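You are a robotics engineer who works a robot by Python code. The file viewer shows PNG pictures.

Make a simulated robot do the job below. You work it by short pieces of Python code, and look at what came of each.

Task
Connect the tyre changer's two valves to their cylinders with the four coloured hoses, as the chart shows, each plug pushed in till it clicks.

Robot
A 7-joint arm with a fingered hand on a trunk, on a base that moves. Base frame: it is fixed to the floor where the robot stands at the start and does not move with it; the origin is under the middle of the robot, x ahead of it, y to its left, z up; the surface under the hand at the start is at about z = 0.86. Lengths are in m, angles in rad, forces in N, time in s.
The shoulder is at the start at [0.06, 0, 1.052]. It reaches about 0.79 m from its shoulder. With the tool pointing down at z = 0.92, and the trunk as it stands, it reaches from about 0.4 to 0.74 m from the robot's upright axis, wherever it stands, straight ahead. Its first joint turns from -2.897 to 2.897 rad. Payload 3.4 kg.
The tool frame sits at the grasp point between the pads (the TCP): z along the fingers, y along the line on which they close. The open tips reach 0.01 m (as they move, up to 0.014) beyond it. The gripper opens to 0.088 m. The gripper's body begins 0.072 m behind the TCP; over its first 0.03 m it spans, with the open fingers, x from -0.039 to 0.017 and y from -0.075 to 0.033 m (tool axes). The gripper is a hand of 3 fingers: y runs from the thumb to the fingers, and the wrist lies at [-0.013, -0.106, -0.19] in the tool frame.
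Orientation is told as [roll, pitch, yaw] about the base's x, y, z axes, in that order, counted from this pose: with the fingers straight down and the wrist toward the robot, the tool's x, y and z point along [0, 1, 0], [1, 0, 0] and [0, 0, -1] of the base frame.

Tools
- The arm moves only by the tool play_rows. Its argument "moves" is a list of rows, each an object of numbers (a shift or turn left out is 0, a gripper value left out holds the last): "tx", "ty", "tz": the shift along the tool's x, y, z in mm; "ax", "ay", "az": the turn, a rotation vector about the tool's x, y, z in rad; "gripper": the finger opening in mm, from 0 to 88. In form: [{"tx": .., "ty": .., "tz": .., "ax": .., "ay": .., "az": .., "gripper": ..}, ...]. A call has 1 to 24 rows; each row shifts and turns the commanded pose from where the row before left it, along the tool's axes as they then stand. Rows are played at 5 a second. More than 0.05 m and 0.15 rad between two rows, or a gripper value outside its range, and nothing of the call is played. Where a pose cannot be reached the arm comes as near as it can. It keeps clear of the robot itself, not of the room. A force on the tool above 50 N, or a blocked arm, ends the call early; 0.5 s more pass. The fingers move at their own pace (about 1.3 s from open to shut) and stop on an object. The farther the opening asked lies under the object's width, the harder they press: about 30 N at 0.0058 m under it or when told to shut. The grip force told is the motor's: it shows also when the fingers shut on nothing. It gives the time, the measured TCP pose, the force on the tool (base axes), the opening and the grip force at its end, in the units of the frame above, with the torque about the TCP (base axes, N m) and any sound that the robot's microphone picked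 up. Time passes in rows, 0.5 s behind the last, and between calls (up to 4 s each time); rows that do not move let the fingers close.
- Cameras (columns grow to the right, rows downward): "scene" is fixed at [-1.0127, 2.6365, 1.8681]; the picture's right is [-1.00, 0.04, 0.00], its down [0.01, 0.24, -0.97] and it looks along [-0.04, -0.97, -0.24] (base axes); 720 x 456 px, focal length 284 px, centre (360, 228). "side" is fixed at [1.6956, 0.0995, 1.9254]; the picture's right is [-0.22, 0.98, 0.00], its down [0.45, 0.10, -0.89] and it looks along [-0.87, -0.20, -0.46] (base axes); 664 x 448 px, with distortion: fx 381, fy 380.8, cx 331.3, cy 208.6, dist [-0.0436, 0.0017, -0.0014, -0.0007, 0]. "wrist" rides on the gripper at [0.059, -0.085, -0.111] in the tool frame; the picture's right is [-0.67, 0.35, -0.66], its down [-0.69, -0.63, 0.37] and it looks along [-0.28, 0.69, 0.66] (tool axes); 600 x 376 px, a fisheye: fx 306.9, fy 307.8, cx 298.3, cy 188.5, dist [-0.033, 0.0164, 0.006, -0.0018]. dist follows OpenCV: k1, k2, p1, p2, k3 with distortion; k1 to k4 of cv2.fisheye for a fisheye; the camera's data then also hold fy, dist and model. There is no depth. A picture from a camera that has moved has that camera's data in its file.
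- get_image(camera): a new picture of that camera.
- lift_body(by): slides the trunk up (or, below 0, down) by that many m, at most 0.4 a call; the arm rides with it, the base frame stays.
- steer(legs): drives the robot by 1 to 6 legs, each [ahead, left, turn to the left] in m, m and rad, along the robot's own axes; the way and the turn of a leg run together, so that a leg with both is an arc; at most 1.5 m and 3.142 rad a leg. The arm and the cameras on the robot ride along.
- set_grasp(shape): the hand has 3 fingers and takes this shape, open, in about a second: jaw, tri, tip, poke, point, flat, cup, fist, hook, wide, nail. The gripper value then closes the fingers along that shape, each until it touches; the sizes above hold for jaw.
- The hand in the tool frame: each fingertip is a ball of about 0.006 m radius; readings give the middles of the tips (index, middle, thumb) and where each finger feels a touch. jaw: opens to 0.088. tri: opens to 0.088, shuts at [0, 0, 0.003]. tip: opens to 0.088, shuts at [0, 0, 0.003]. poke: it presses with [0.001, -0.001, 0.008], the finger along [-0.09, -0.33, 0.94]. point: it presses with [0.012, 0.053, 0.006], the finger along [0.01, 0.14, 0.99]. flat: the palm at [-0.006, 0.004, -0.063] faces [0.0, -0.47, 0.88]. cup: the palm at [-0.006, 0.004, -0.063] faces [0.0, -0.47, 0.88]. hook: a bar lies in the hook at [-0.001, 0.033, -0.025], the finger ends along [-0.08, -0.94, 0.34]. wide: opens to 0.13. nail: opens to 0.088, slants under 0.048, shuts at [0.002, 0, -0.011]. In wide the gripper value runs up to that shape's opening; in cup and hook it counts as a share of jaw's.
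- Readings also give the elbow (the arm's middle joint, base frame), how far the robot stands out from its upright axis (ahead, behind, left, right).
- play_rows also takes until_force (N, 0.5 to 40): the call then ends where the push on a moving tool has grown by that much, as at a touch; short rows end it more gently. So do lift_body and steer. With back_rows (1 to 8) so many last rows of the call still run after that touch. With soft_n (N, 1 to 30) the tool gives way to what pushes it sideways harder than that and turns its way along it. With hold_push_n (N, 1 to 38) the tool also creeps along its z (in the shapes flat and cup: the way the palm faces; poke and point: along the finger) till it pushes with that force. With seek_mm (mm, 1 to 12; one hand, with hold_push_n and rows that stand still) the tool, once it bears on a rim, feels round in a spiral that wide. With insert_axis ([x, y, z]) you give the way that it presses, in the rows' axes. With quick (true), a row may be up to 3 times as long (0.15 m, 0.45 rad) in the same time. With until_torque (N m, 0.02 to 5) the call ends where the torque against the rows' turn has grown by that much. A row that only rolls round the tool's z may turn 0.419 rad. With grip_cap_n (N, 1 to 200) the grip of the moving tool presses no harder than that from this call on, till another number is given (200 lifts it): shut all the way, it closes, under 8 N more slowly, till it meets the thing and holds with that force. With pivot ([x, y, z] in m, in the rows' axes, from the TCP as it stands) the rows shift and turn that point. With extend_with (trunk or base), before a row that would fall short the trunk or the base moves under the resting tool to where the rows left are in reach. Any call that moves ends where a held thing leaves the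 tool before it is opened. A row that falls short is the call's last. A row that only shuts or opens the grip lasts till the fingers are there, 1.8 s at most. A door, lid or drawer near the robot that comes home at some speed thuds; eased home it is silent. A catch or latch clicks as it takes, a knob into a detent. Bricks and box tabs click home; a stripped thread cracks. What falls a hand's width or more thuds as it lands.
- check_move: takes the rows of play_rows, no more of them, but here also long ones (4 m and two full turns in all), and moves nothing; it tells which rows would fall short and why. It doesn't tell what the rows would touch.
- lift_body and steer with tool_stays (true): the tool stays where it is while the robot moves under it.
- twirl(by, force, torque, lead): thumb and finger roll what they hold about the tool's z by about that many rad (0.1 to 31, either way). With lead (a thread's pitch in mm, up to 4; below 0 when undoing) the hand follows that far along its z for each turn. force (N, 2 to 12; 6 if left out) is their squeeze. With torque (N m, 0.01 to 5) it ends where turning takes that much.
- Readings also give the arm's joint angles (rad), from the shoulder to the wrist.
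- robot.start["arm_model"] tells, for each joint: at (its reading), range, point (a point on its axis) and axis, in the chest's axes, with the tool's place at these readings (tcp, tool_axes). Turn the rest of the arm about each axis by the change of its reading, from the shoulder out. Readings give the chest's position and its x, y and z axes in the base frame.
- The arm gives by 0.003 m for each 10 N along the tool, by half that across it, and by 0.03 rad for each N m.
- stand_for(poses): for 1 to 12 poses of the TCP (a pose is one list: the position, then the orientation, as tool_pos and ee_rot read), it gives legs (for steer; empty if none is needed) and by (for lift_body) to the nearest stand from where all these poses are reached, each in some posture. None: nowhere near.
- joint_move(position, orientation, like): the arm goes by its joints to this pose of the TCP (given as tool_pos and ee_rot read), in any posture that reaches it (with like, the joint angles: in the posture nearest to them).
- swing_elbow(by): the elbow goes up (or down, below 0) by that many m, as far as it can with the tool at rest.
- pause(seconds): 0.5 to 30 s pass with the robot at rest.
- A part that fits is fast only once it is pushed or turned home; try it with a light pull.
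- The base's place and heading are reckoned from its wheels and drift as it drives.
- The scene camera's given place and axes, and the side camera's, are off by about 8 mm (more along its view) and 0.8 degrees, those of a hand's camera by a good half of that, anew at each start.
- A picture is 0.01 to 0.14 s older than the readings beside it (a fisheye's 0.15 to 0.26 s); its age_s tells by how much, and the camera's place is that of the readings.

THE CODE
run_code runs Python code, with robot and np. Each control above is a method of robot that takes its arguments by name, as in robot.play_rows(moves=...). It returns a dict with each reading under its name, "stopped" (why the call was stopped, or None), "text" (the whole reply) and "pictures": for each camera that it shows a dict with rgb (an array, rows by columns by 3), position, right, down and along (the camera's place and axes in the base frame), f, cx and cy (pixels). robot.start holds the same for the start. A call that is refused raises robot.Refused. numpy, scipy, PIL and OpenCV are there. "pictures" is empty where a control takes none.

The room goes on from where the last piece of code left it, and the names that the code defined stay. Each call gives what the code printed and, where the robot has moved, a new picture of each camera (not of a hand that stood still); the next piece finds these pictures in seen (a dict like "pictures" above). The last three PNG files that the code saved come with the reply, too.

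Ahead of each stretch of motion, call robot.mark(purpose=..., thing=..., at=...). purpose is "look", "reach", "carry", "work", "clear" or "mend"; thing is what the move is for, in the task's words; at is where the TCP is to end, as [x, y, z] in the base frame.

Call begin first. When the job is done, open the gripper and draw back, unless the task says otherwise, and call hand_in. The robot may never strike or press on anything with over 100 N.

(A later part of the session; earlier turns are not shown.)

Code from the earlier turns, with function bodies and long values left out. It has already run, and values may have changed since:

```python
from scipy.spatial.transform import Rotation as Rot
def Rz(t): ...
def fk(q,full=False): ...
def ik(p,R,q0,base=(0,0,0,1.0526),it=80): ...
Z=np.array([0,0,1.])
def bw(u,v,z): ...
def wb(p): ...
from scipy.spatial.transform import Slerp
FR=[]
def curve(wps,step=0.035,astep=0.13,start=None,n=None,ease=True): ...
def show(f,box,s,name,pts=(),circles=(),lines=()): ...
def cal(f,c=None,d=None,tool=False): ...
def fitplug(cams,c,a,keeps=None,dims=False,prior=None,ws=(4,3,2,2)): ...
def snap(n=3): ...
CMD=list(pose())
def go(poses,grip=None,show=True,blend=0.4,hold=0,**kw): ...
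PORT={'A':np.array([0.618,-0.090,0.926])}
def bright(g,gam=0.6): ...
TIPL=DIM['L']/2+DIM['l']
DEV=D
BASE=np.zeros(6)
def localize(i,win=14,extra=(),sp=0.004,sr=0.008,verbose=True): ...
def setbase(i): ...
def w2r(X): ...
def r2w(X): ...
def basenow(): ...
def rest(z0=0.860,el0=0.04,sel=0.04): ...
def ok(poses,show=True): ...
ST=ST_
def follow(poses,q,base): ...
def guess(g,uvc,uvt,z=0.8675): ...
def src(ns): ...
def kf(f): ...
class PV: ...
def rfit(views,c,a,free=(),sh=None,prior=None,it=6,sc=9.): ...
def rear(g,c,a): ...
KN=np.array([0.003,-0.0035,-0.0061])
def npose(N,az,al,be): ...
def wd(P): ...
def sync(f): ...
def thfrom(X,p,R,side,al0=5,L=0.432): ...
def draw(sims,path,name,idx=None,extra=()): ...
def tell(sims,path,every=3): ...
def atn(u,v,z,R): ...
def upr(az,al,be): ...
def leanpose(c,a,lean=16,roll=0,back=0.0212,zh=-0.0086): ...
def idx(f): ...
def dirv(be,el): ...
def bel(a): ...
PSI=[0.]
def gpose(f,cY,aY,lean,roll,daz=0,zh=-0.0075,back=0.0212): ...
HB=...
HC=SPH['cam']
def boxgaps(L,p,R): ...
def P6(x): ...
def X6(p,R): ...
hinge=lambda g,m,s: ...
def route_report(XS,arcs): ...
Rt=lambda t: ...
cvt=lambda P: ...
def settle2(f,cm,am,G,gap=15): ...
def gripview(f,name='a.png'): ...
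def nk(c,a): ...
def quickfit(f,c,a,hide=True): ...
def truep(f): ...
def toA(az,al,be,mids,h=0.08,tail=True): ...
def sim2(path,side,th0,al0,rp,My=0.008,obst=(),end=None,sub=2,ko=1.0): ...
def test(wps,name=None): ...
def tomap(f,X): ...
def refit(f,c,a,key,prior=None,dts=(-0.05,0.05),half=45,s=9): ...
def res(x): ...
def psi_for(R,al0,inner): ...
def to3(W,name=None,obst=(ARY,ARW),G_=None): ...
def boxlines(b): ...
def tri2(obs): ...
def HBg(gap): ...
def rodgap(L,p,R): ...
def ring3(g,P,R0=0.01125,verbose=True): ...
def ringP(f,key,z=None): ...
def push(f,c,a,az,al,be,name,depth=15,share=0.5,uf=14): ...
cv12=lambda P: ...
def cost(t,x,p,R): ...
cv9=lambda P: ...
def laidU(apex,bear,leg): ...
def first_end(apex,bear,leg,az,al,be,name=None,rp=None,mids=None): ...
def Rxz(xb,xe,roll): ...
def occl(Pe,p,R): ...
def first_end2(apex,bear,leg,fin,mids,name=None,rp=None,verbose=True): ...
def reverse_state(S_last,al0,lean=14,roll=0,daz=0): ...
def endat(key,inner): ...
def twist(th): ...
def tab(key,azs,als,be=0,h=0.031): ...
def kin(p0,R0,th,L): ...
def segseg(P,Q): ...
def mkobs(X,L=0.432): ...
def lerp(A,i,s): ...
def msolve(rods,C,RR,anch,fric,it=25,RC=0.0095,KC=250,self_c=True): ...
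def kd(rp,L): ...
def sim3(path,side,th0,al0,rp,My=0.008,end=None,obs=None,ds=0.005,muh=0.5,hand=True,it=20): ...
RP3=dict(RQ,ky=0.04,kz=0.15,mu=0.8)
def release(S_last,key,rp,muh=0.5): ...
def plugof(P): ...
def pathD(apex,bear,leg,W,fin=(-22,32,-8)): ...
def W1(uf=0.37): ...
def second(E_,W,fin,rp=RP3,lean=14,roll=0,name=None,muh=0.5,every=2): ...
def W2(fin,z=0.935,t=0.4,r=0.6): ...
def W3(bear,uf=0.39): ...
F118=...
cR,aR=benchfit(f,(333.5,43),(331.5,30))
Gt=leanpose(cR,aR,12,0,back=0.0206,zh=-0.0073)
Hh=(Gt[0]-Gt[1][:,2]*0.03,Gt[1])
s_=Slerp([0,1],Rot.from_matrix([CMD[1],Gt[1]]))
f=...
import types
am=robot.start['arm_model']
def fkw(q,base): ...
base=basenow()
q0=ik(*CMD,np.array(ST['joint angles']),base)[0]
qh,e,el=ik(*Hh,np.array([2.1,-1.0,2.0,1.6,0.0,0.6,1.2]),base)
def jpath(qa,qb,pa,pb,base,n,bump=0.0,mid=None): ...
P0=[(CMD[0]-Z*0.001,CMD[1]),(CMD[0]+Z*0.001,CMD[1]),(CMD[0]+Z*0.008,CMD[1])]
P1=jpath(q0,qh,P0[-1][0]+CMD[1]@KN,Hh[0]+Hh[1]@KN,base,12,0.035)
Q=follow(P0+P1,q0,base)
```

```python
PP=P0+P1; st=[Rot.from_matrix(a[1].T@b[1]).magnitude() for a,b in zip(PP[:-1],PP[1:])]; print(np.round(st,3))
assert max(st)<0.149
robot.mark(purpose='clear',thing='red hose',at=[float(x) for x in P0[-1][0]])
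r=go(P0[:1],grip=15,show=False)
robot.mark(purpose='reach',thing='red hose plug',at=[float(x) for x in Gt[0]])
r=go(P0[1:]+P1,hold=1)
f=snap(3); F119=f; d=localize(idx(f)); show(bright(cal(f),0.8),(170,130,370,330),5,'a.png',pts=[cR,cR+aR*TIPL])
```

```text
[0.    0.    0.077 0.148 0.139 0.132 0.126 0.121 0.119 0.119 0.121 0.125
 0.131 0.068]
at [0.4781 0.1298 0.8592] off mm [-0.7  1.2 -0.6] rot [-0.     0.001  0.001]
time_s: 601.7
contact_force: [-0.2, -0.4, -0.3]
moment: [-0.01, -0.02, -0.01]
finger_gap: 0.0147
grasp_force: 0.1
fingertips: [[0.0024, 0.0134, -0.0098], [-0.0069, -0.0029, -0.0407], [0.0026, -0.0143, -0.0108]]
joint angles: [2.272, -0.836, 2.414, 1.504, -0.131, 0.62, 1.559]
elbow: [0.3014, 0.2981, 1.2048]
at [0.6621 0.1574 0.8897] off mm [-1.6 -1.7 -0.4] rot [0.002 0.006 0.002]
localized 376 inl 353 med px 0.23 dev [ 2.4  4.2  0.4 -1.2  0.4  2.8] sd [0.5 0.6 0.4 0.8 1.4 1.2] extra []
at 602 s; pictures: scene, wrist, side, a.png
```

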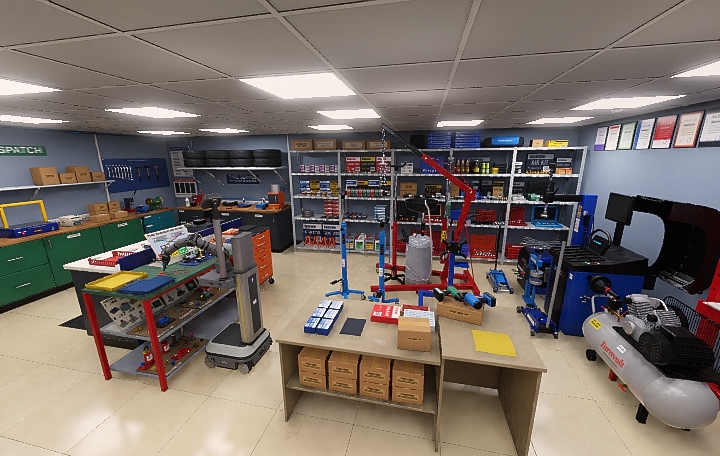

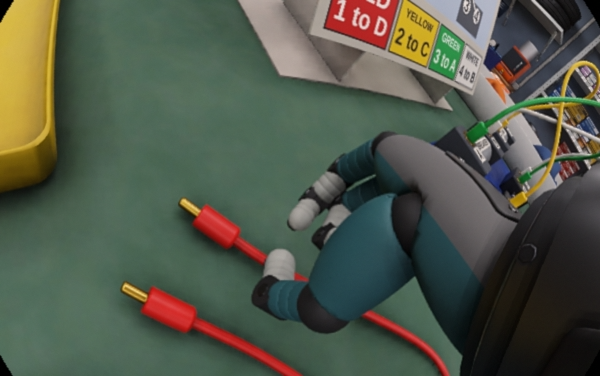

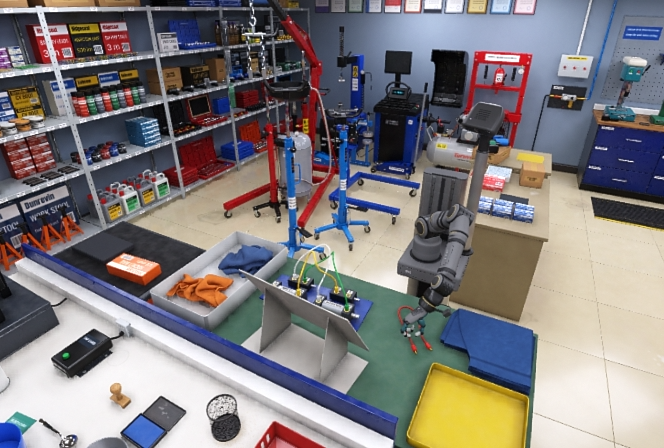

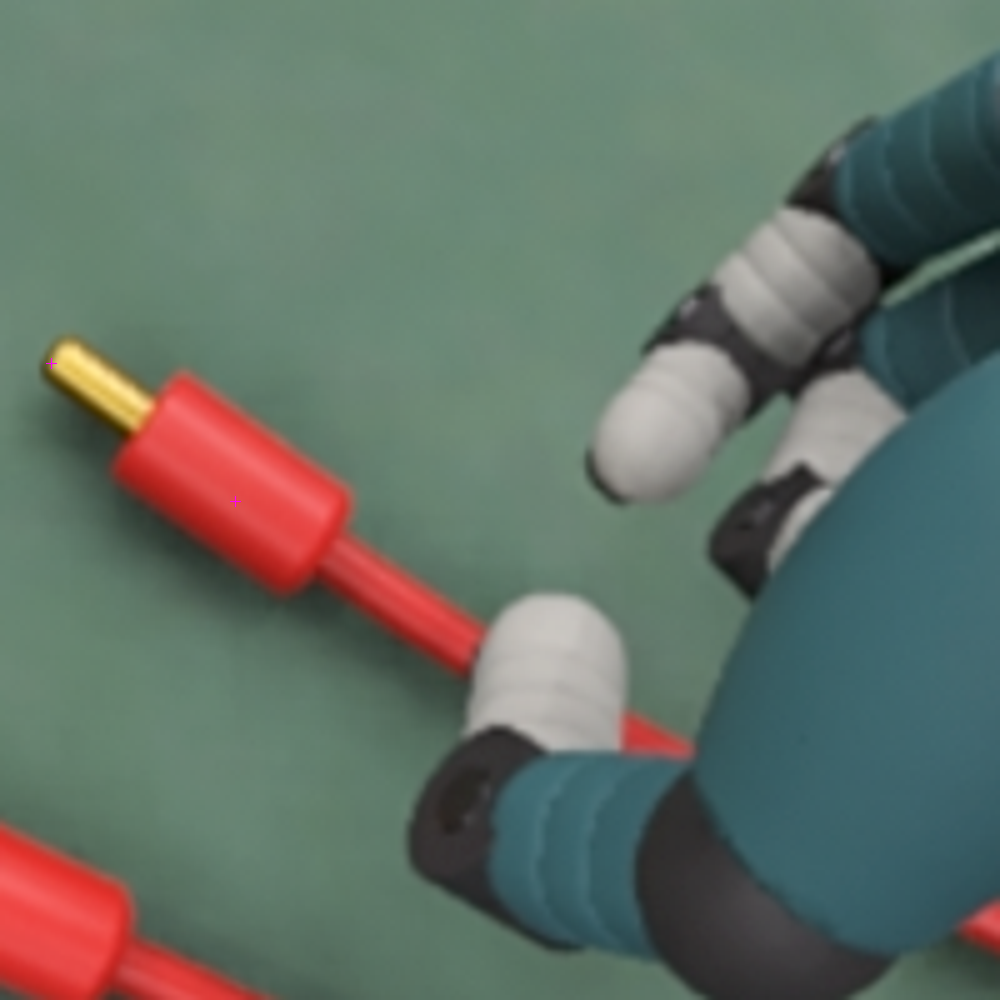

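```python
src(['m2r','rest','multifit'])
setbase(idx(f)); g=cal(f,d=DEV[idx(f)]); g0=cal(F118,d=DEV[idx(F118)])
c,a=guess(g,(216.5,227),(180.5,202.5)); c,a,_=fitplug([g],c,a,prior=rest(0.86,0.02,0.06),ws=(6,4,2,2)); print(np.round(wb(c),4),bel(a))
c1,a1=c,a
for k in range(2):
    v=PV(g,c1,a1,hide=rear(g,c1,a1),sig=0.6,gam=1.3); c1,a1,sh,sd,rms=rfit([v],c1,a1,it=6)
print('render',np.round(wb(c1),4),bel(a1),rms)
c2,a2,_=fitplug([g,g0],c,a,ws=(3,2,2)); print('two',np.round(wb(c2),4),bel(a2))
```

```text
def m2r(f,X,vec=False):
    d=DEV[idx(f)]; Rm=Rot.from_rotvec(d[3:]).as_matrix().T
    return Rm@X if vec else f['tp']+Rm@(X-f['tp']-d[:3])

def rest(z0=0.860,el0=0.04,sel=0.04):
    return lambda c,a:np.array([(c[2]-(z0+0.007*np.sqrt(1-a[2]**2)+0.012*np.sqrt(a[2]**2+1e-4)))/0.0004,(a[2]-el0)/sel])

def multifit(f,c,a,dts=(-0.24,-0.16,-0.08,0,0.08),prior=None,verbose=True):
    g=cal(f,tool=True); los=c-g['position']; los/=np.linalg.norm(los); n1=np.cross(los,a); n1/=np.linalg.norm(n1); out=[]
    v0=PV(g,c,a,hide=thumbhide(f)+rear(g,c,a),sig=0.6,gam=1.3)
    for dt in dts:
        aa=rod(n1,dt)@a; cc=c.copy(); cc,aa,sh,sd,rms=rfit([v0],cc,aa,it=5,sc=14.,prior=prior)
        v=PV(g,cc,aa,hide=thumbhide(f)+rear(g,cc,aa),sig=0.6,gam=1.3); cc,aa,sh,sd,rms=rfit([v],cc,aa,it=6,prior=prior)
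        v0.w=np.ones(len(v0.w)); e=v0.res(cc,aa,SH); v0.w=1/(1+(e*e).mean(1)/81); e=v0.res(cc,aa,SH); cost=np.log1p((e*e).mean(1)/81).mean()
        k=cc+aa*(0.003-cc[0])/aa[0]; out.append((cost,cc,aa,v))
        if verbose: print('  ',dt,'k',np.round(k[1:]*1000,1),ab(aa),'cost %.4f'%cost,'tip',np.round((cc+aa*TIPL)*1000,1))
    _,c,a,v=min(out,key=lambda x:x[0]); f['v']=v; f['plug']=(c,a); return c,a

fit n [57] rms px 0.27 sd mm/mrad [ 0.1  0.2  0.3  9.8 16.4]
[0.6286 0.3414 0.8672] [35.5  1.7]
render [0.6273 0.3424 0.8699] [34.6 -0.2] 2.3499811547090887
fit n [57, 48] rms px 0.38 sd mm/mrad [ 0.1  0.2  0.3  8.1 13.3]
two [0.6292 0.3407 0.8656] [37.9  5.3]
at 602 s; pictures: none, as the robot has not moved
```

```python
cM=(c*0.8+c1*0.2); aM=dirv(35.3,1.0); print(np.round(wb(cM),4))
Gt=gpose(f,cM,aM,12,0,0,zh=-0.0073,back=0.0206)
robot.mark(purpose='reach',thing='red hose plug',at=[float(x) for x in Gt[0]])
F120=settle2(f,cM,aM,Gt); print(nk(*F120['plug']), np.round((F120['tp']-Gt[0])@Gt[1]*1e3,1), ST['fingertips'])
```

```text
[0.6284 0.3416 0.8678]
rows 5 [30, 23, 15, 8, 4]
at [0.6716 0.1577 0.8589] off mm [-0.5 -1.3 -0.5] rot [-0.005 -0.002 -0.005]
None [-0.2, -0.2, 0.7]
fit n [57] rms px 0.29 sd mm/mrad [ 0.1  0.3  0.4 10.8 15.8]
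[24.1 -1.3 -3.4] [13.1  0.1] at nails [ 2.5 -1.4 -8.4] rms 2.3
(array([ 2.5, -1.4, -8.4]), 4.14) [-1.   1.   0.3] [[0.0024, 0.0134, -0.0098], [-0.0069, -0.0029, -0.0407], [0.0026, -0.0143, -0.0108]]
at 604 s; pictures: scene, wrist, side, a.png
```

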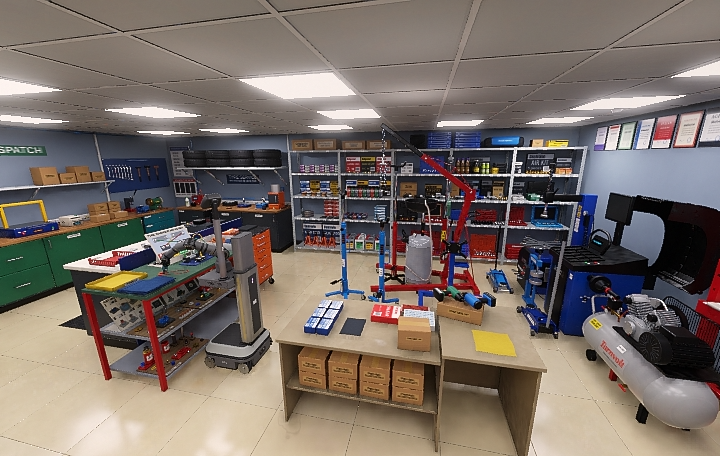

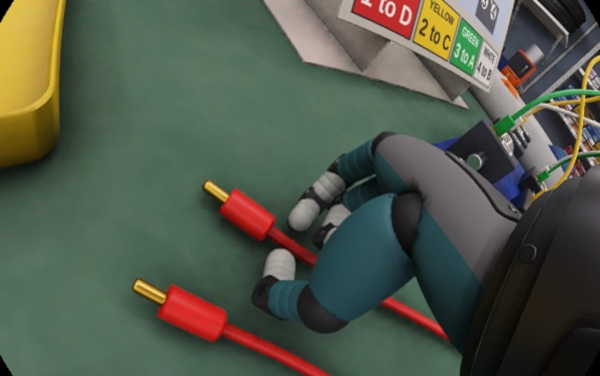

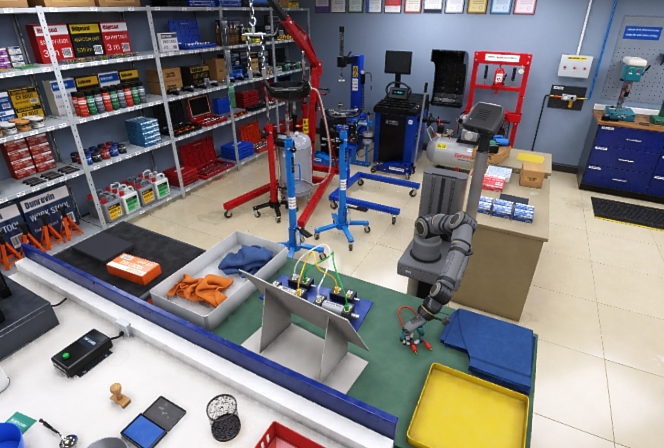

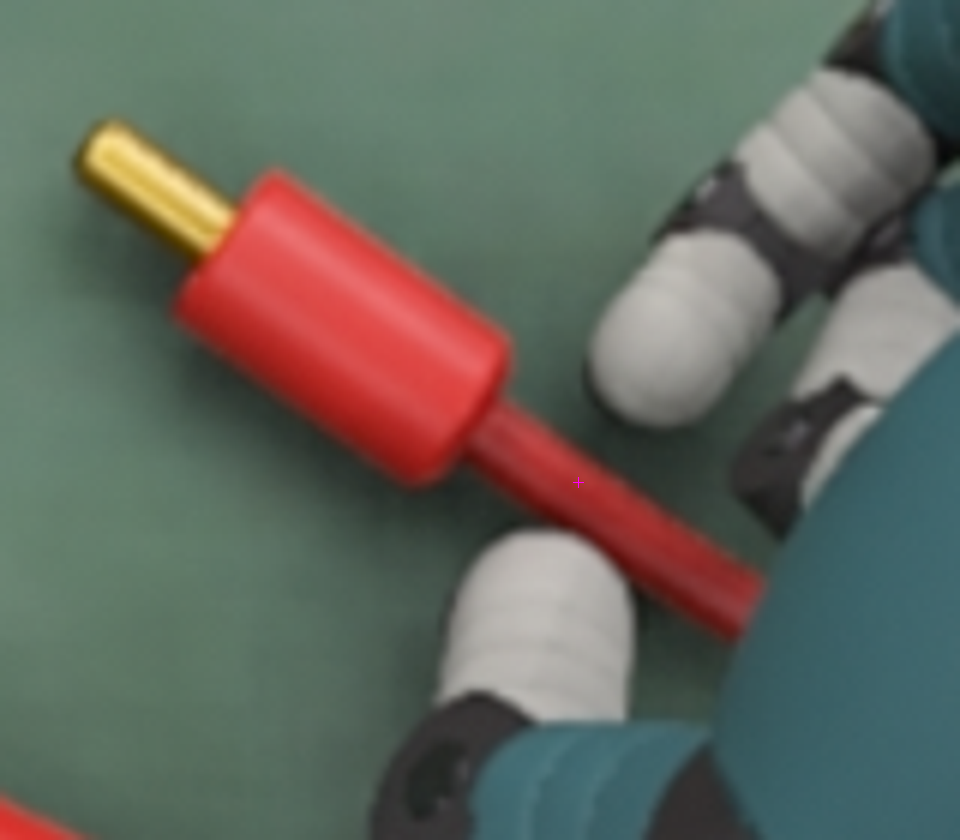

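```python
r=go([tuple(CMD)]*2,grip=0,grip_cap_n=6,blend=0)
f=snap(3); F121=f; c,a=quickfit(f,*F120['plug']); gripview(f); T=np.array(ST['fingertips']); print('spacing',np.linalg.norm(T[0]-T[2]))
```

```text
time_s: 605.3
contact_force: [0.0, 0.1, -0.1]
mean force: [-0.11, -0.05, 0.32]
moment: [0.01, -0.01, 0.0]
finger_gap: 0.0
grasp_force: 5.8
fingertips: [[0.0036, 0.0046, -0.0088], [-0.0069, -0.0034, -0.0439], [0.0024, -0.0101, -0.0099]]
joint angles: [2.241, -0.965, 2.346, 1.478, 0.031, 0.545, 1.487]
elbow: [0.3144, 0.3133, 1.1821]
at [0.6717 0.1578 0.8587] off mm [-0.3 -0.6 -0.4] rot [-0.002 -0.002 -0.003]
fit n [57] rms px 0.32 sd mm/mrad [ 0.1  0.3  0.4 18.6 28.6]
plug [25.  -4.9 -5.4] [ 7.8 -6. ] (array([ 2.5, -2.5, -8.5]), 3.31) rms 2.3
spacing 0.014789861392183497
at 605 s; pictures: scene, wrist, side, a.png
```

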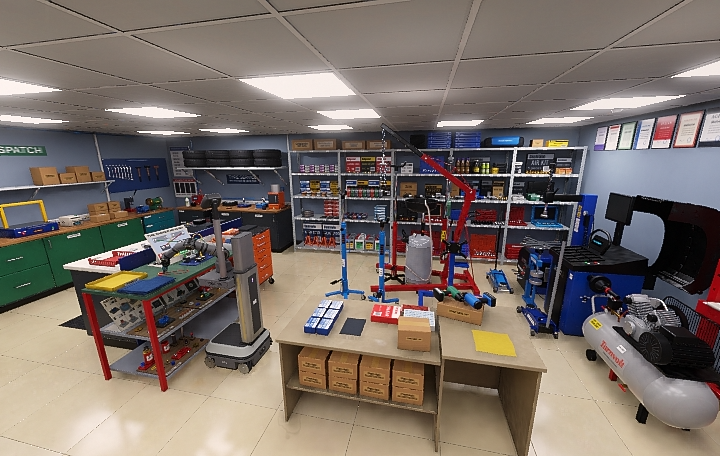

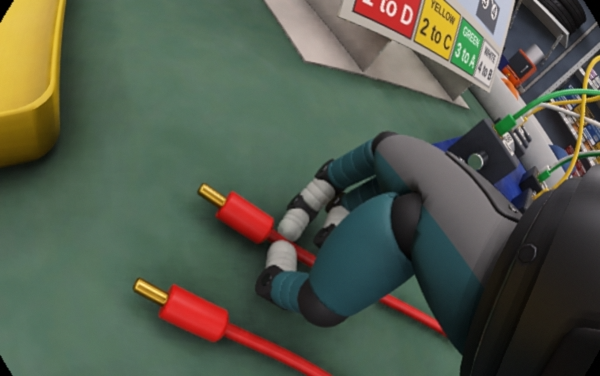

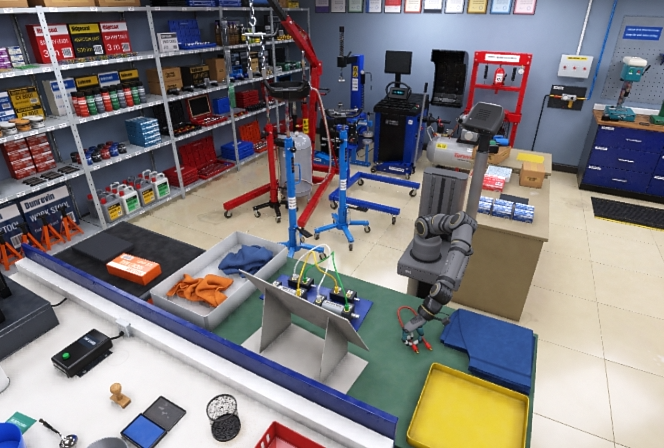

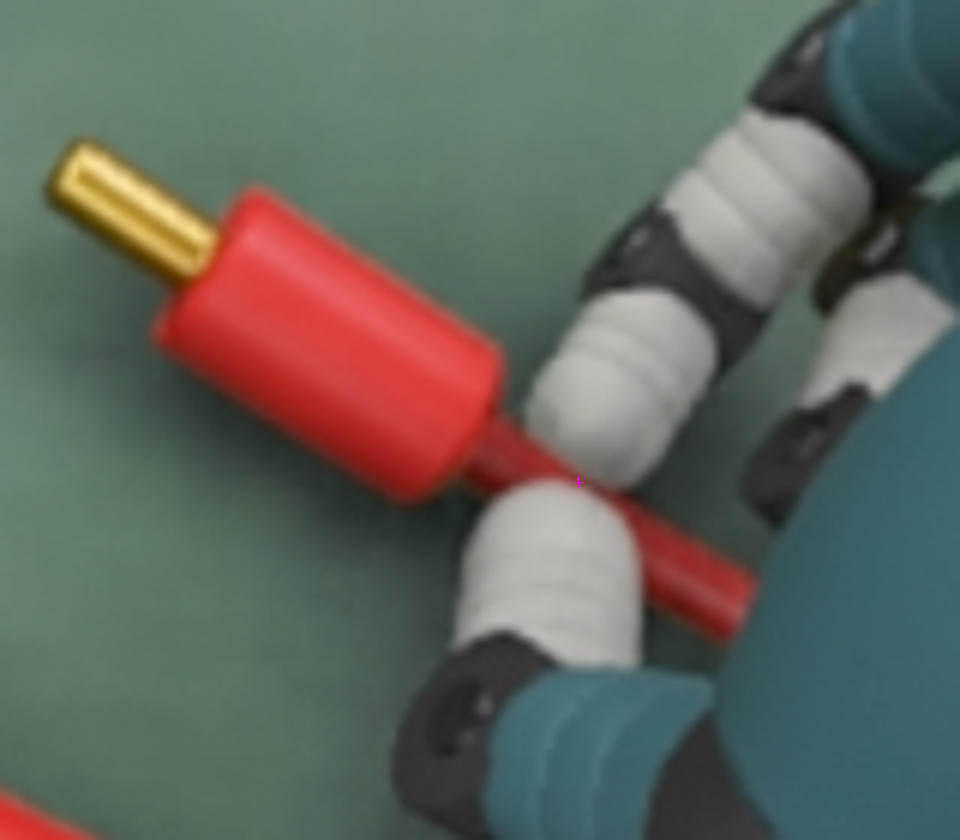

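```python
for i in (110,132,157,173,179,193):
    T=np.array(FR[i]['st']['fingertips']); print(i,round(np.linalg.norm(T[0]-T[2])*1e3,1),T[0],T[2],nk(*FR[i]['plug'])[1])
sync(f); G0=(CMD[0].copy(),CMD[1].copy()); N0=wb(r2w(G0[0]+G0[1]@KN)); print(N0)
XR=np.array([bw(*q) for q in [(N0[0],N0[1],0.867),(0.575,0.297,0.864),(0.535,0.258,0.8635),(0.495,0.23,0.8635),(0.46,0.222,0.8635),(0.437,0.236,0.8635),(0.43,0.262,0.8635),(0.458,0.30,0.8635),(0.50,0.324,0.8635),(0.55,0.348,0.864),(0.59,0.378,0.867)]]); print(np.linalg.norm(np.diff(XR,axis=0),axis=1).sum())
def Rb(R): return Rz(-BASE[5])@R
def carryD(tv=(0.515,0.235,0.955,-55,25,-10),mid=((0.59,0.305,0.91,(5,-3,14)),(0.555,0.27,0.94,(-60,-30,42))),db=((-0.10,-0.09),(0,-0.33)),fin=(-22,33,-7)):
    TV=atn(*tv[:3],upr(*tv[3:])); A=curve([(G0[0]+Z*0.012,G0[1])]+[atn(u,v,z,Rxz(*o)) for u,v,z,o in mid]+[TV],start=G0,step=0.024,astep=0.115)
    Bp=[]; p=TV[0]; tot=np.zeros(3)
    for du,dv in db:
        n=int(np.hypot(du,dv)/0.03)+1; Bp+=[(p+bw(du,dv,0)*t,TV[1]) for t in np.arange(1,n+1)/n]; p=Bp[-1][0]; tot+=bw(du,dv,0)
    C=curve([atn(0.47,-0.265,0.995,upr(-36,29,-8)),atn(0.56,-0.278,1.012,upr(-25,33,-7)),npose(w2r(PORT['D'])+Z*0.075,*fin)],start=Bp[-1],step=0.024,astep=0.11)
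    return A,Bp,C,tot
A,Bp,C,tot=carryD(); base=basenow(); q0=ik(*G0,np.array(ST['joint angles']),base)[0]
QA=follow(A,q0,base); print(len(A),len(Bp),len(C),ok(A),wd(A)); print(np.round(QA[::2],2) if QA is not None else None)
if QA is not None:
    b2=(base[0]+tot[0],base[1]+tot[1],base[2],base[3]); QC=follow(C,QA[-1],b2); print(np.round(QC[::2],2) if QC is not None else None)
```

```text
110 13.8 [ 0.0032  0.0037 -0.0103] [ 0.0026 -0.01   -0.0116] 2.47
132 15.5 [ 0.0058  0.0043 -0.0089] [ 0.0024 -0.0107 -0.0104] 2.45
157 15.8 [ 0.0046  0.0061 -0.0093] [ 0.0016 -0.0093 -0.0113] 3.01
173 13.2 [ 0.0034  0.0041 -0.0088] [ 0.0019 -0.0088 -0.011 ] 1.69
179 15.3 [ 0.0036  0.0065 -0.01  ] [ 0.002  -0.0087 -0.0104] 3.72
193 15.5 [ 0.0033  0.0061 -0.0093] [ 0.0006 -0.009  -0.0116] 3.78
[0.6099764  0.33178318 0.86533905]
0.444996579056715
would fall short: row 21, 22, 23, 24 (row 21: joint 5 at its end (1 is at the shoulder); short by 0.002 m and 0.105 rad; another posture of the arm reaches the last pose; with extend_with the robot looks for a place from which the rows are in reach)
43 17 13 False [467, 482, 495, 507, 518, 529, 536, 538, 540, 540, 539, 538, 535, 532, 528, 523, 516, 509, 501, 487, 472, 457, 440, 424, 407, 390, 373, 356, 340, 324, 309, 296, 284, 273, 265, 259, 256, 255, 257, 262, 269, 278, 283]
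None
at 605 s; pictures: scene, wrist, side
```

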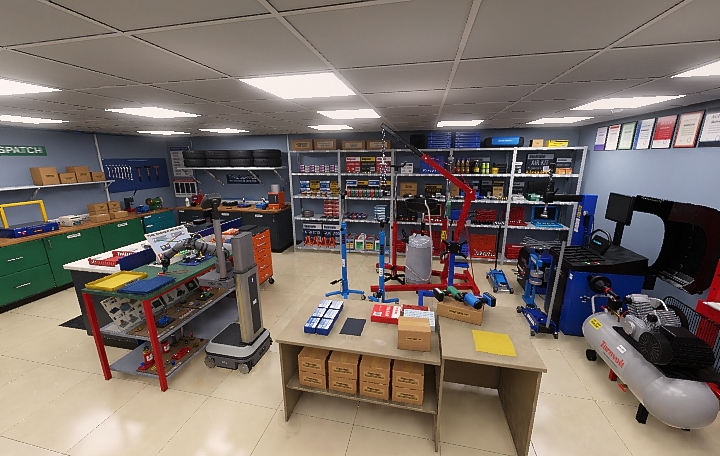

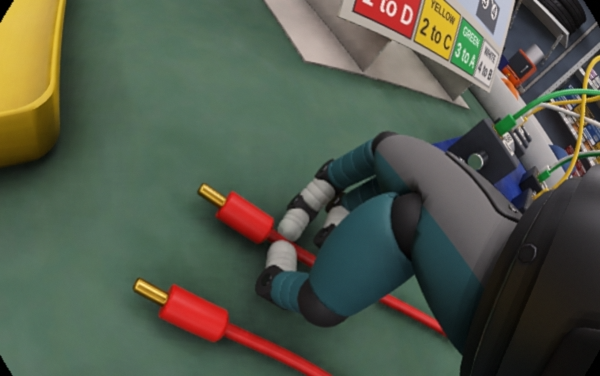

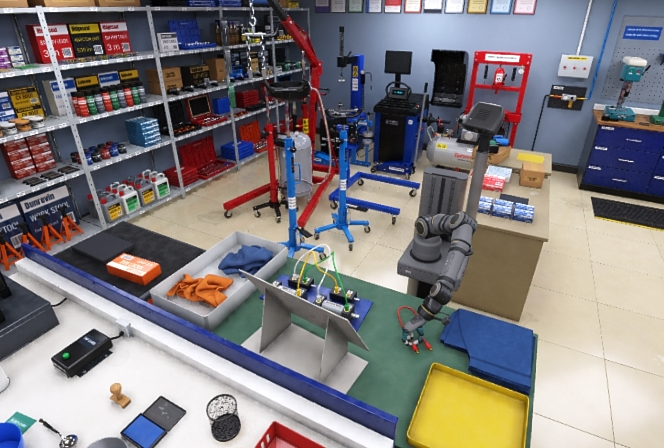

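```python
PSI[0]=0; TH0=thfrom(XR,*G0,-1,al0=10)
def tryc(W,name=None,rp=RP3,tail=True,every=3):
    T=[atn(0.41,-0.02,0.955,upr(-70,22,-8)),atn(0.415,-0.16,0.96,upr(-60,24,-8)),atn(0.47,-0.265,0.995,upr(-36,29,-8)),atn(0.56,-0.278,1.012,upr(-25,33,-7)),npose(w2r(PORT['D'])+Z*0.075,-22,33,-7),npose(w2r(PORT['D'])+Z*0.031,-22,33,-7)]
    P=[G0]+curve([(G0[0]+Z*0.012,G0[1])]+W+(T if tail else T[:2]),start=G0,step=0.04,astep=0.2); PSI[0]=0
    S=sim3(P,-1,TH0,10,rp,My=9,ds=0.015,it=15); tell(S,P,every); print('twist',[twist(s[2]) for s in S[::every]])
    E=release(S[-1],'D',rp) if tail else S[-1]; print('released',plugof(E[0]),twist(E[2]))
    if name: draw(S[:-1]+[E],P,name,extra=[o['P'] for o in E[5]])
    return P,S,E
O1=[atn(0.56,0.35,0.93,Rxz(60,-25,-12)),atn(0.46,0.33,0.96,upr(-105,35,0)),atn(0.40,0.18,0.96,upr(-85,22,-5))]
O2=[atn(0.60,0.40,0.91,Rxz(50,-5,0)),atn(0.52,0.46,0.94,Rxz(75,-30,10)),atn(0.42,0.38,0.95,upr(-125,35,-15)),atn(0.39,0.18,0.955,upr(-90,22,-10))]
R1=tryc(O1,'o1.png'); R2=tryc(O2,'o2.png')
```

```text
0:(10,-4|13t) 3:(-0,-1|48t) 6:(-4,1|49t) 9:(-10,2|51t) 12:(-5,7|40t) 15:(25,7|1b) 18:(25,7|1b) 21:(25,7|1b) 24:(26,8|1b) 27:(9,9|28t) 30:(13,6|31t)
free plug [ 0.423 -0.192  0.868] bearing 132 el -6
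twist [-1, 17, 53, 83, 24, -71, -74, -71, -64, -21, -37]
released (array([ 0.425, -0.192,  0.867]), 131, -3) -50
0:(10,-4|13t) 3:(-1,-2|51t) 6:(-2,1|49t) 9:(-6,0|52t) 12:(-7,4|46t) 15:(24,7|1b) 18:(25,7|1b) 21:(25,7|1b) 24:(25,7|1b) 27:(26,8|1b) 30:(14,9|25t) 33:(13,6|31t)
free plug [ 0.426 -0.205  0.869] bearing 128 el -10
twist [-1, 19, 87, 99, 44, -69, -73, -74, -71, -63, -29, -33]
released (array([ 0.427, -0.204,  0.868]), 127, -8) -44
at 605 s; pictures: o1.png, o2.png
```

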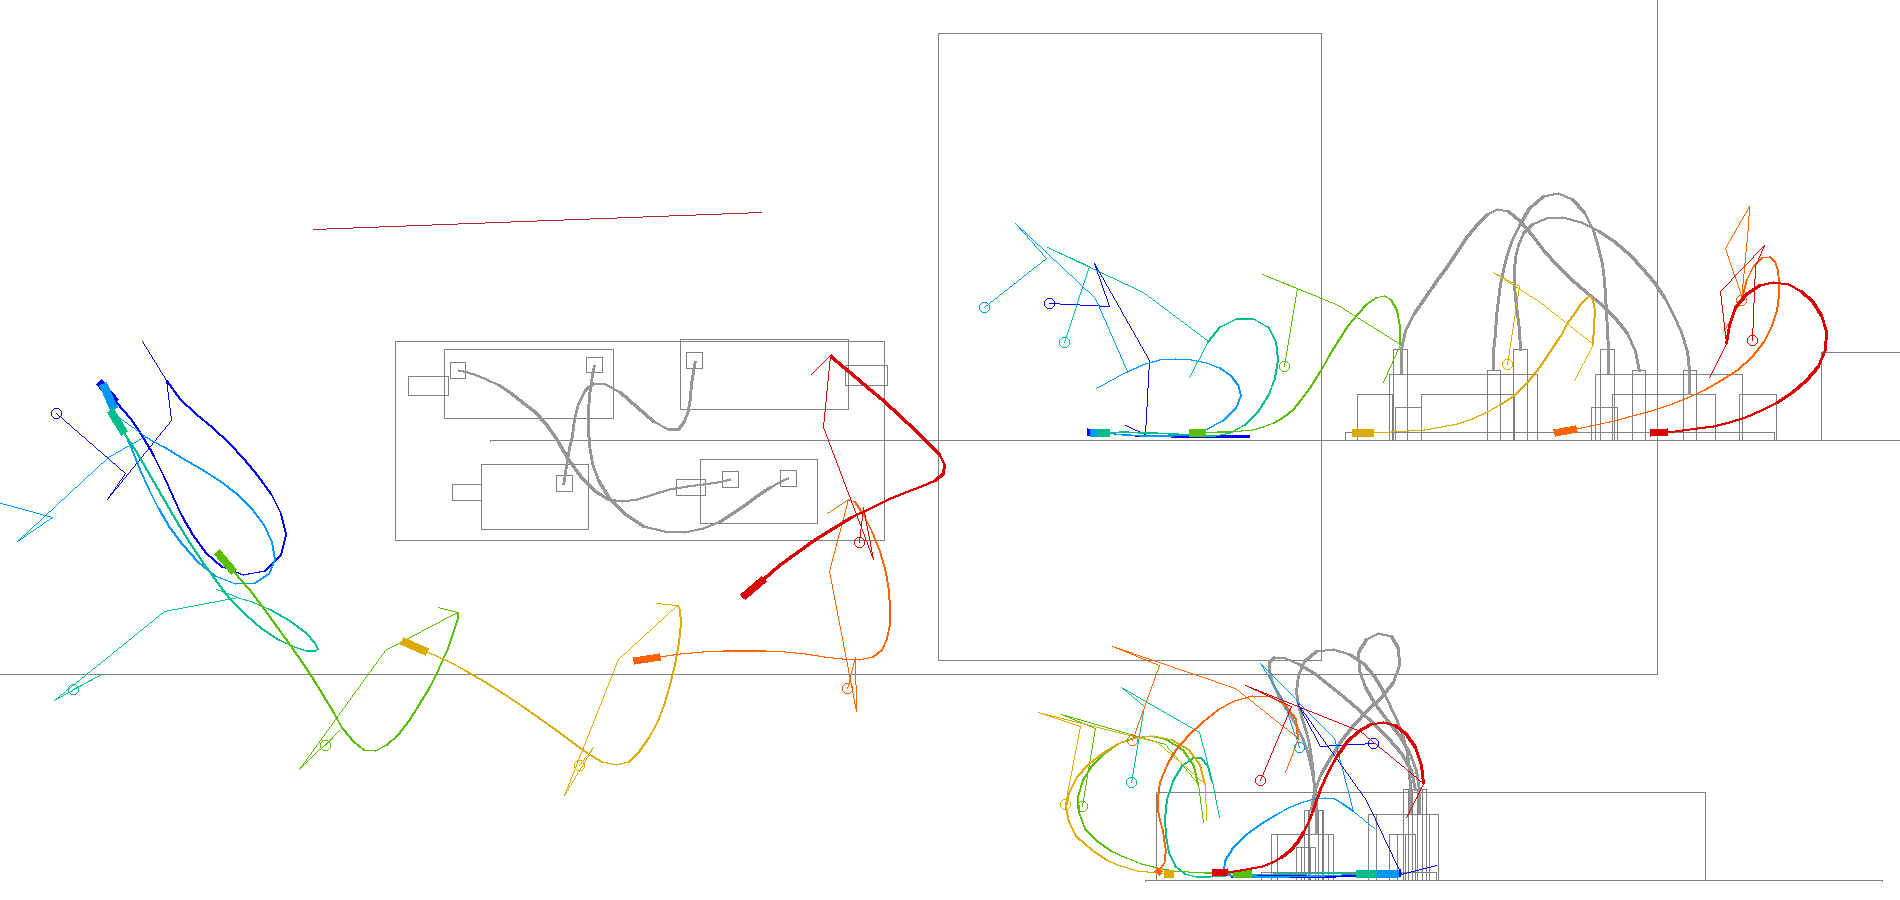

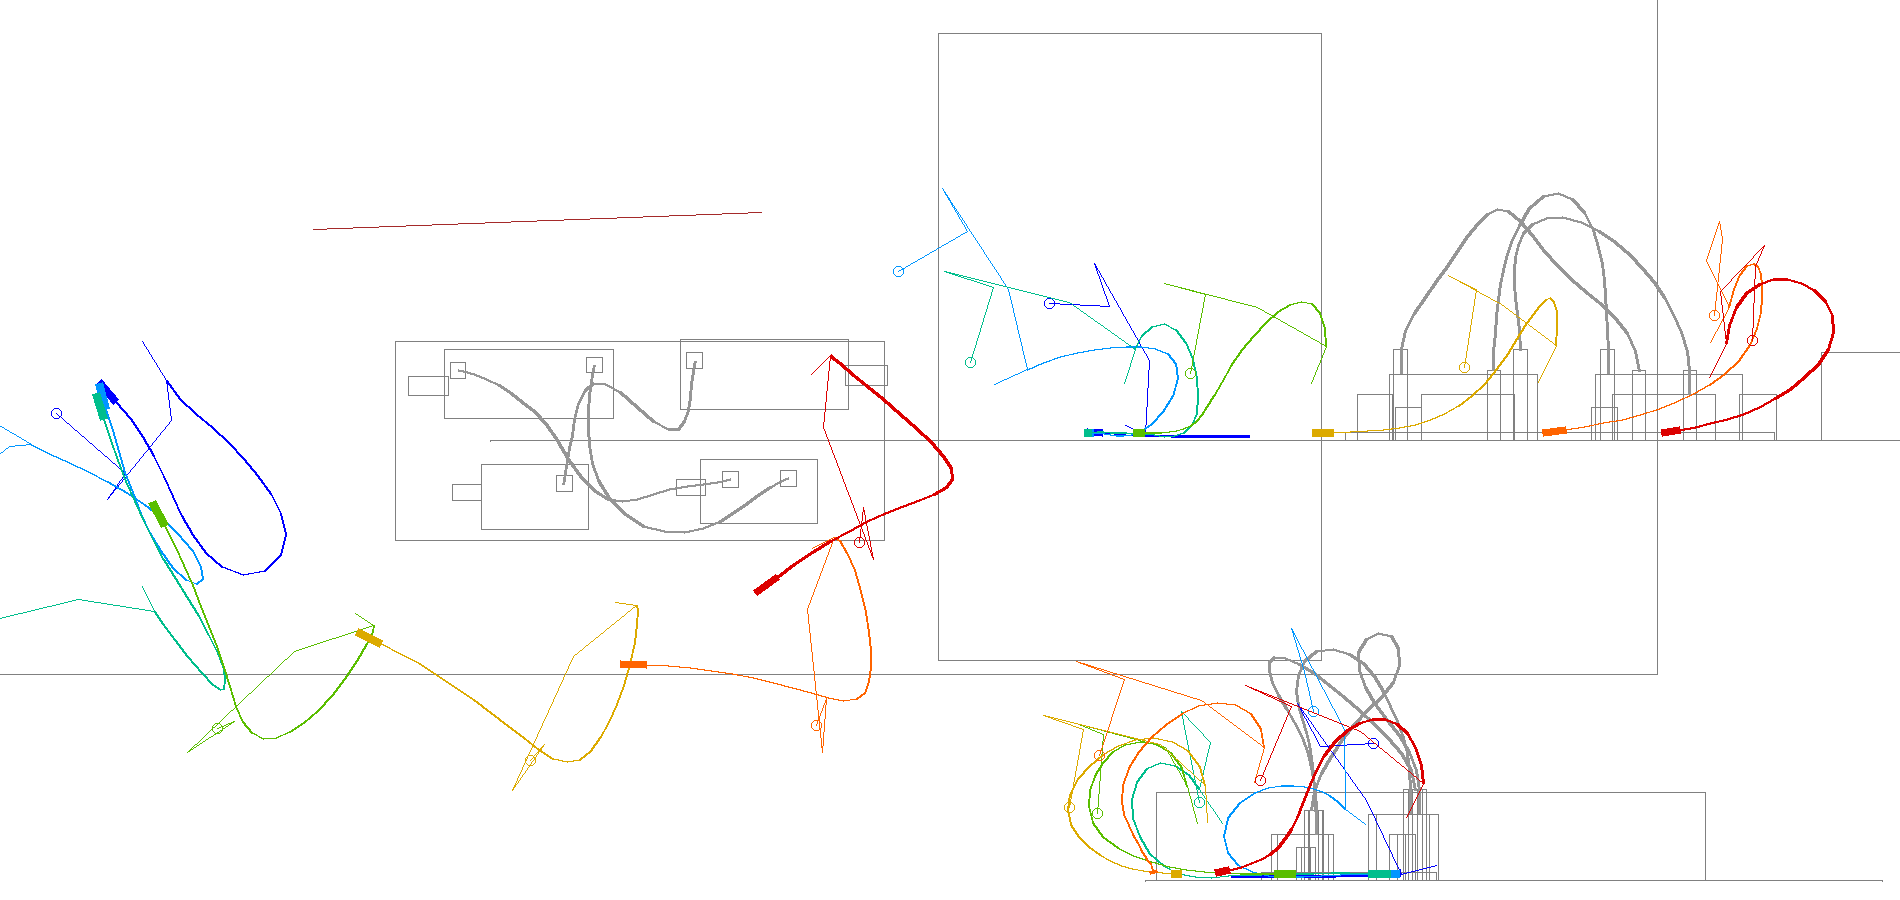

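```python
O3=[atn(0.585,0.36,0.95,Rxz(70,-5,10)),atn(0.51,0.37,1.02,Rxz(130,-10,20)),atn(0.44,0.31,1.02,Rxz(185,-25,35)),atn(0.41,0.20,0.98,upr(-50,35,-25))]
O4=[atn(0.585,0.36,0.94,Rxz(70,-10,0)),atn(0.50,0.37,0.98,Rxz(120,-20,0)),atn(0.42,0.31,0.98,Rxz(160,-35,10)),atn(0.40,0.18,0.96,upr(-45,35,-15))]
R3=tryc(O3,'o3.png',every=2); R4=tryc(O4,'o4.png',every=2)
```

```text
0:(10,-4|13t) 2:(2,-1|49t) 4:(-3,0|50t) 6:(-7,1|51t) 8:(-9,1|52t) 10:(-9,0|52t) 12:(-10,-0|53t) 14:(-10,-0|54t) 16:(-13,-2|56t) 18:(-17,-2|58t) 20:(-22,-2|59t) 22:(-24,-1|58t) 24:(-25,-3|60t) 26:(-23,-6|56f) 28:(-11,-10|43f) 30:(36,-7|3f) 32:(37,-8|1f) 34:(42,-11|0f) 36:(36,-9|0f) 38:(36,-4|-7b) 40:(33,-6|-1b)
free plug [ 0.375 -0.03   0.871] bearing 116 el -22
twist [-1, 15, 42, 62, 83, 97, 110, 124, 131, 129, 120, 104, 113, 125, 132, -10, 6, 8, 26, 63, 31]
released (array([ 0.377, -0.034,  0.868]), 118, -8) -86
0:(10,-4|13t) 2:(2,-0|47t) 4:(-2,1|49t) 6:(-5,2|49t) 8:(-7,3|49t) 10:(-8,2|49t) 12:(-9,2|51t) 14:(-10,0|53t) 16:(-16,-1|57t) 18:(-23,-5|59f) 20:(-23,-7|55f) 22:(-10,-10|43f) 24:(34,-8|7f) 26:(34,-9|9f) 28:(33,-10|11f) 30:(36,-9|0f) 32:(39,-14|-1f) 34:(34,-6|0b)
free plug [0.504 0.067 0.894] bearing 94 el -30
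twist [-1, 12, 33, 48, 65, 82, 107, 126, 124, 126, 130, 140, 4, -5, -3, 42, 88, 116]
released (array([0.505, 0.068, 0.899]), 85, -20) 118
at 605 s; pictures: o3.png, o4.png
```

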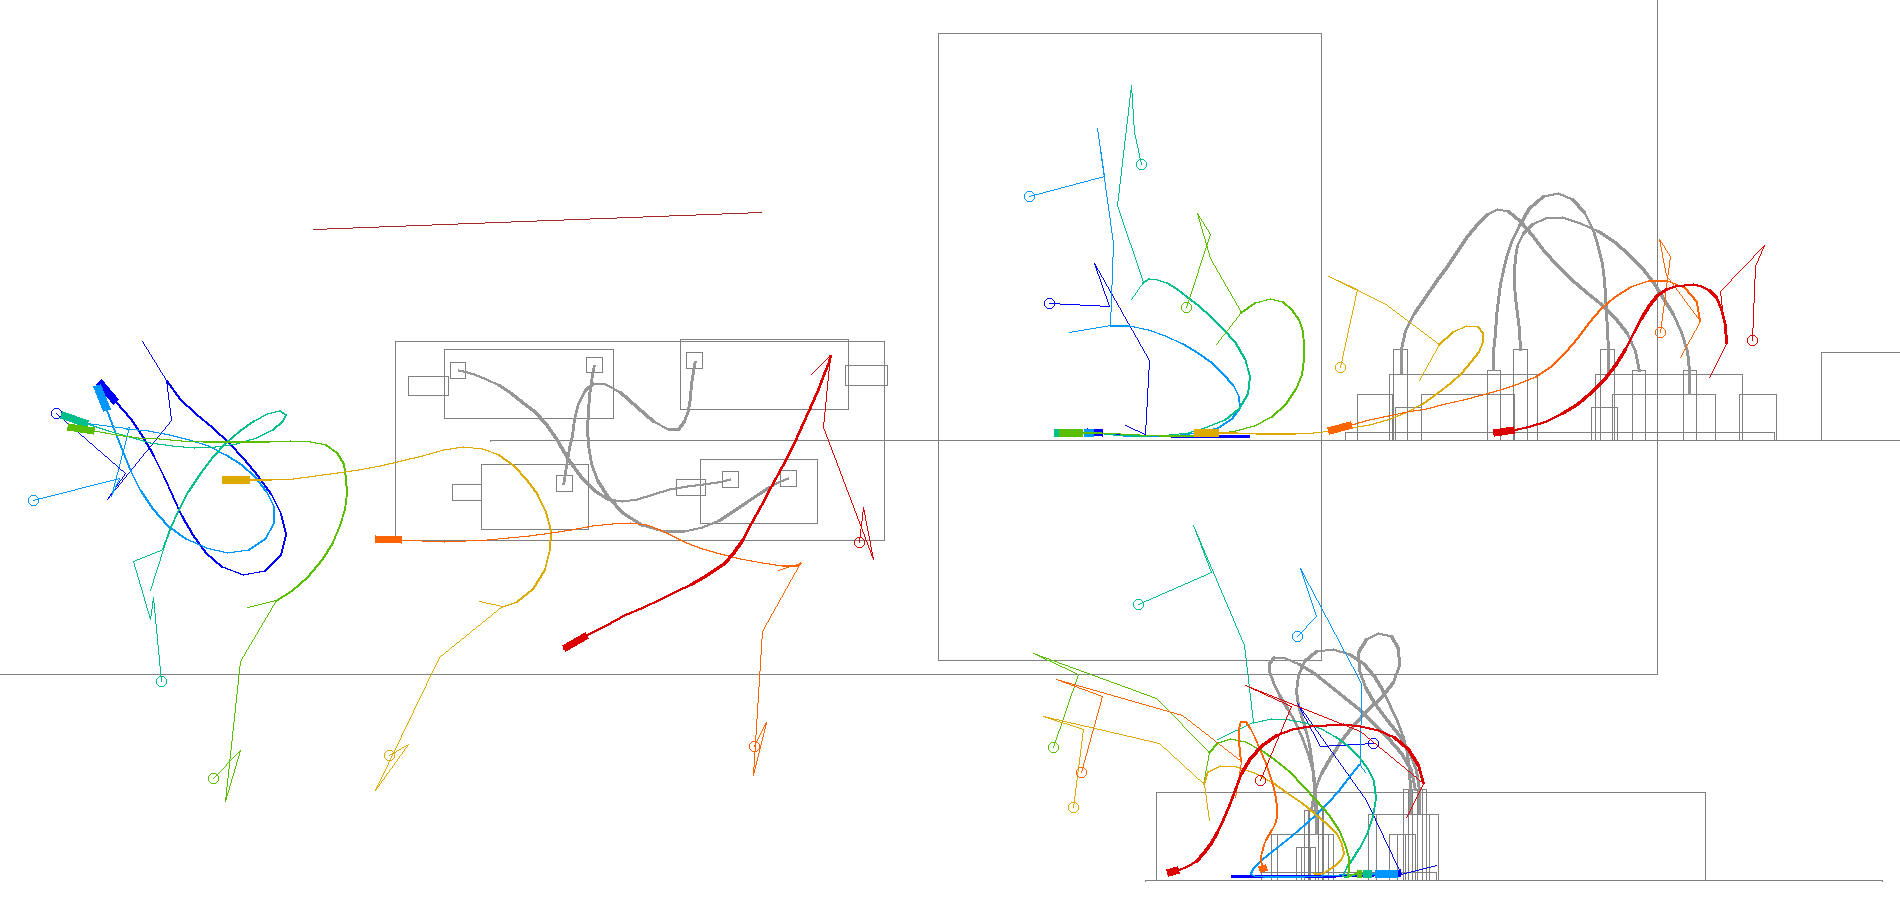

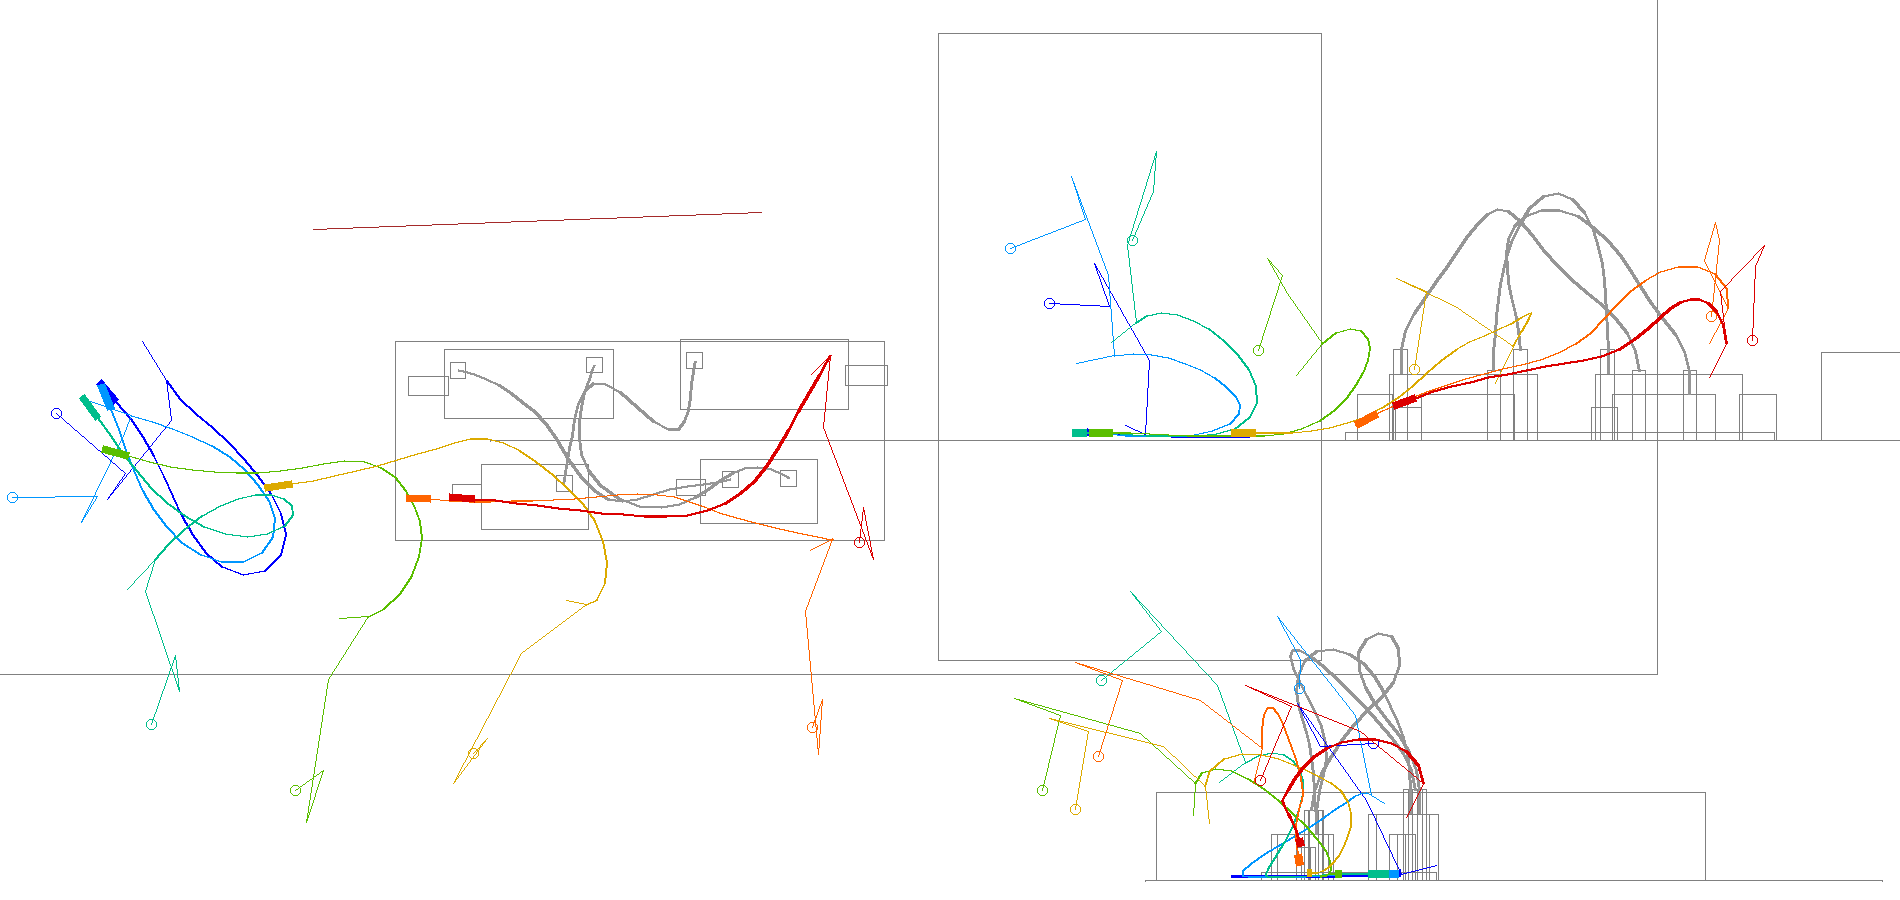

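```python
O5=[atn(0.60,0.38,0.97,Rxz(75,12,18)),atn(0.55,0.41,1.08,Rxz(140,20,35)),atn(0.47,0.37,1.12,Rxz(205,18,45)),atn(0.42,0.26,1.05,Rxz(255,-5,55)),atn(0.41,0.12,0.97,Rxz(262,-45,55))]
O6=[atn(0.62,0.40,0.93,Rxz(75,10,15)),atn(0.57,0.46,0.96,Rxz(140,12,25)),atn(0.46,0.43,0.97,Rxz(205,10,35)),atn(0.40,0.28,0.97,Rxz(250,-5,50)),atn(0.40,0.12,0.96,Rxz(255,-45,55))]
R5=tryc(O5,'o5.png',every=2); R6=tryc(O6,'o6.png',every=2)
```

```text
0:(10,-4|13t) 2:(3,-0|48t) 4:(-0,0|48t) 6:(-3,0|50t) 8:(-4,-1|51t) 10:(-2,-2|51t) 12:(-0,-2|51t) 14:(-1,-2|51t) 16:(-1,-1|50t) 18:(-0,-1|50t) 20:(-3,-0|50t) 22:(-7,-0|52t) 24:(-7,-0|52t) 26:(-6,-2|53t) 28:(1,-8|41f) 30:(4,-10|37f) 32:(15,-10|27f) 34:(29,-9|17f) 36:(37,-7|1f) 38:(36,-7|1f) 40:(37,-7|1f) 42:(38,-8|1f) 44:(38,-8|1f) 46:(34,-9|0f) 48:(35,-7|0b) 49:(32,-5|-1b)
free plug [ 0.372 -0.048  0.869] bearing 126 el -16
twist [-1, 16, 41, 62, 79, 93, 101, 106, 109, 107, 113, 129, 137, 126, 17, -7, -4, 5, 4, -1, -4, -1, 2, 54, 45]
released (array([ 0.372, -0.047,  0.871]), 136, -22) -69
0:(10,-4|13t) 2:(4,-0|46t) 4:(1,1|48t) 6:(-1,1|48t) 8:(-2,1|49t) 10:(-3,1|49t) 12:(-4,1|50t) 14:(-5,0|50t) 16:(-4,-0|51t) 18:(-4,-1|52t) 20:(-1,-3|52f) 22:(1,-5|47f) 24:(2,-7|43f) 26:(5,-8|37f) 28:(13,-8|30f) 30:(21,-8|23f) 32:(29,-7|8f) 34:(33,-6|1f) 36:(38,-8|1f) 38:(38,-8|1f) 40:(35,-9|7f) 42:(38,-8|1f) 44:(34,-7|0f) 46:(36,-7|0b) 47:(32,-4|-1b)
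free plug [ 0.38  -0.045  0.869] bearing 127 el -18
twist [-1, 12, 26, 37, 45, 53, 62, 69, 70, 72, 72, 68, 67, 72, 77, 82, 82, 49, 9, 3, -8, -7, 51, 47]
released (array([ 0.381, -0.05 ,  0.868]), 117, -6) -90
at 605 s; pictures: o5.png, o6.png
```

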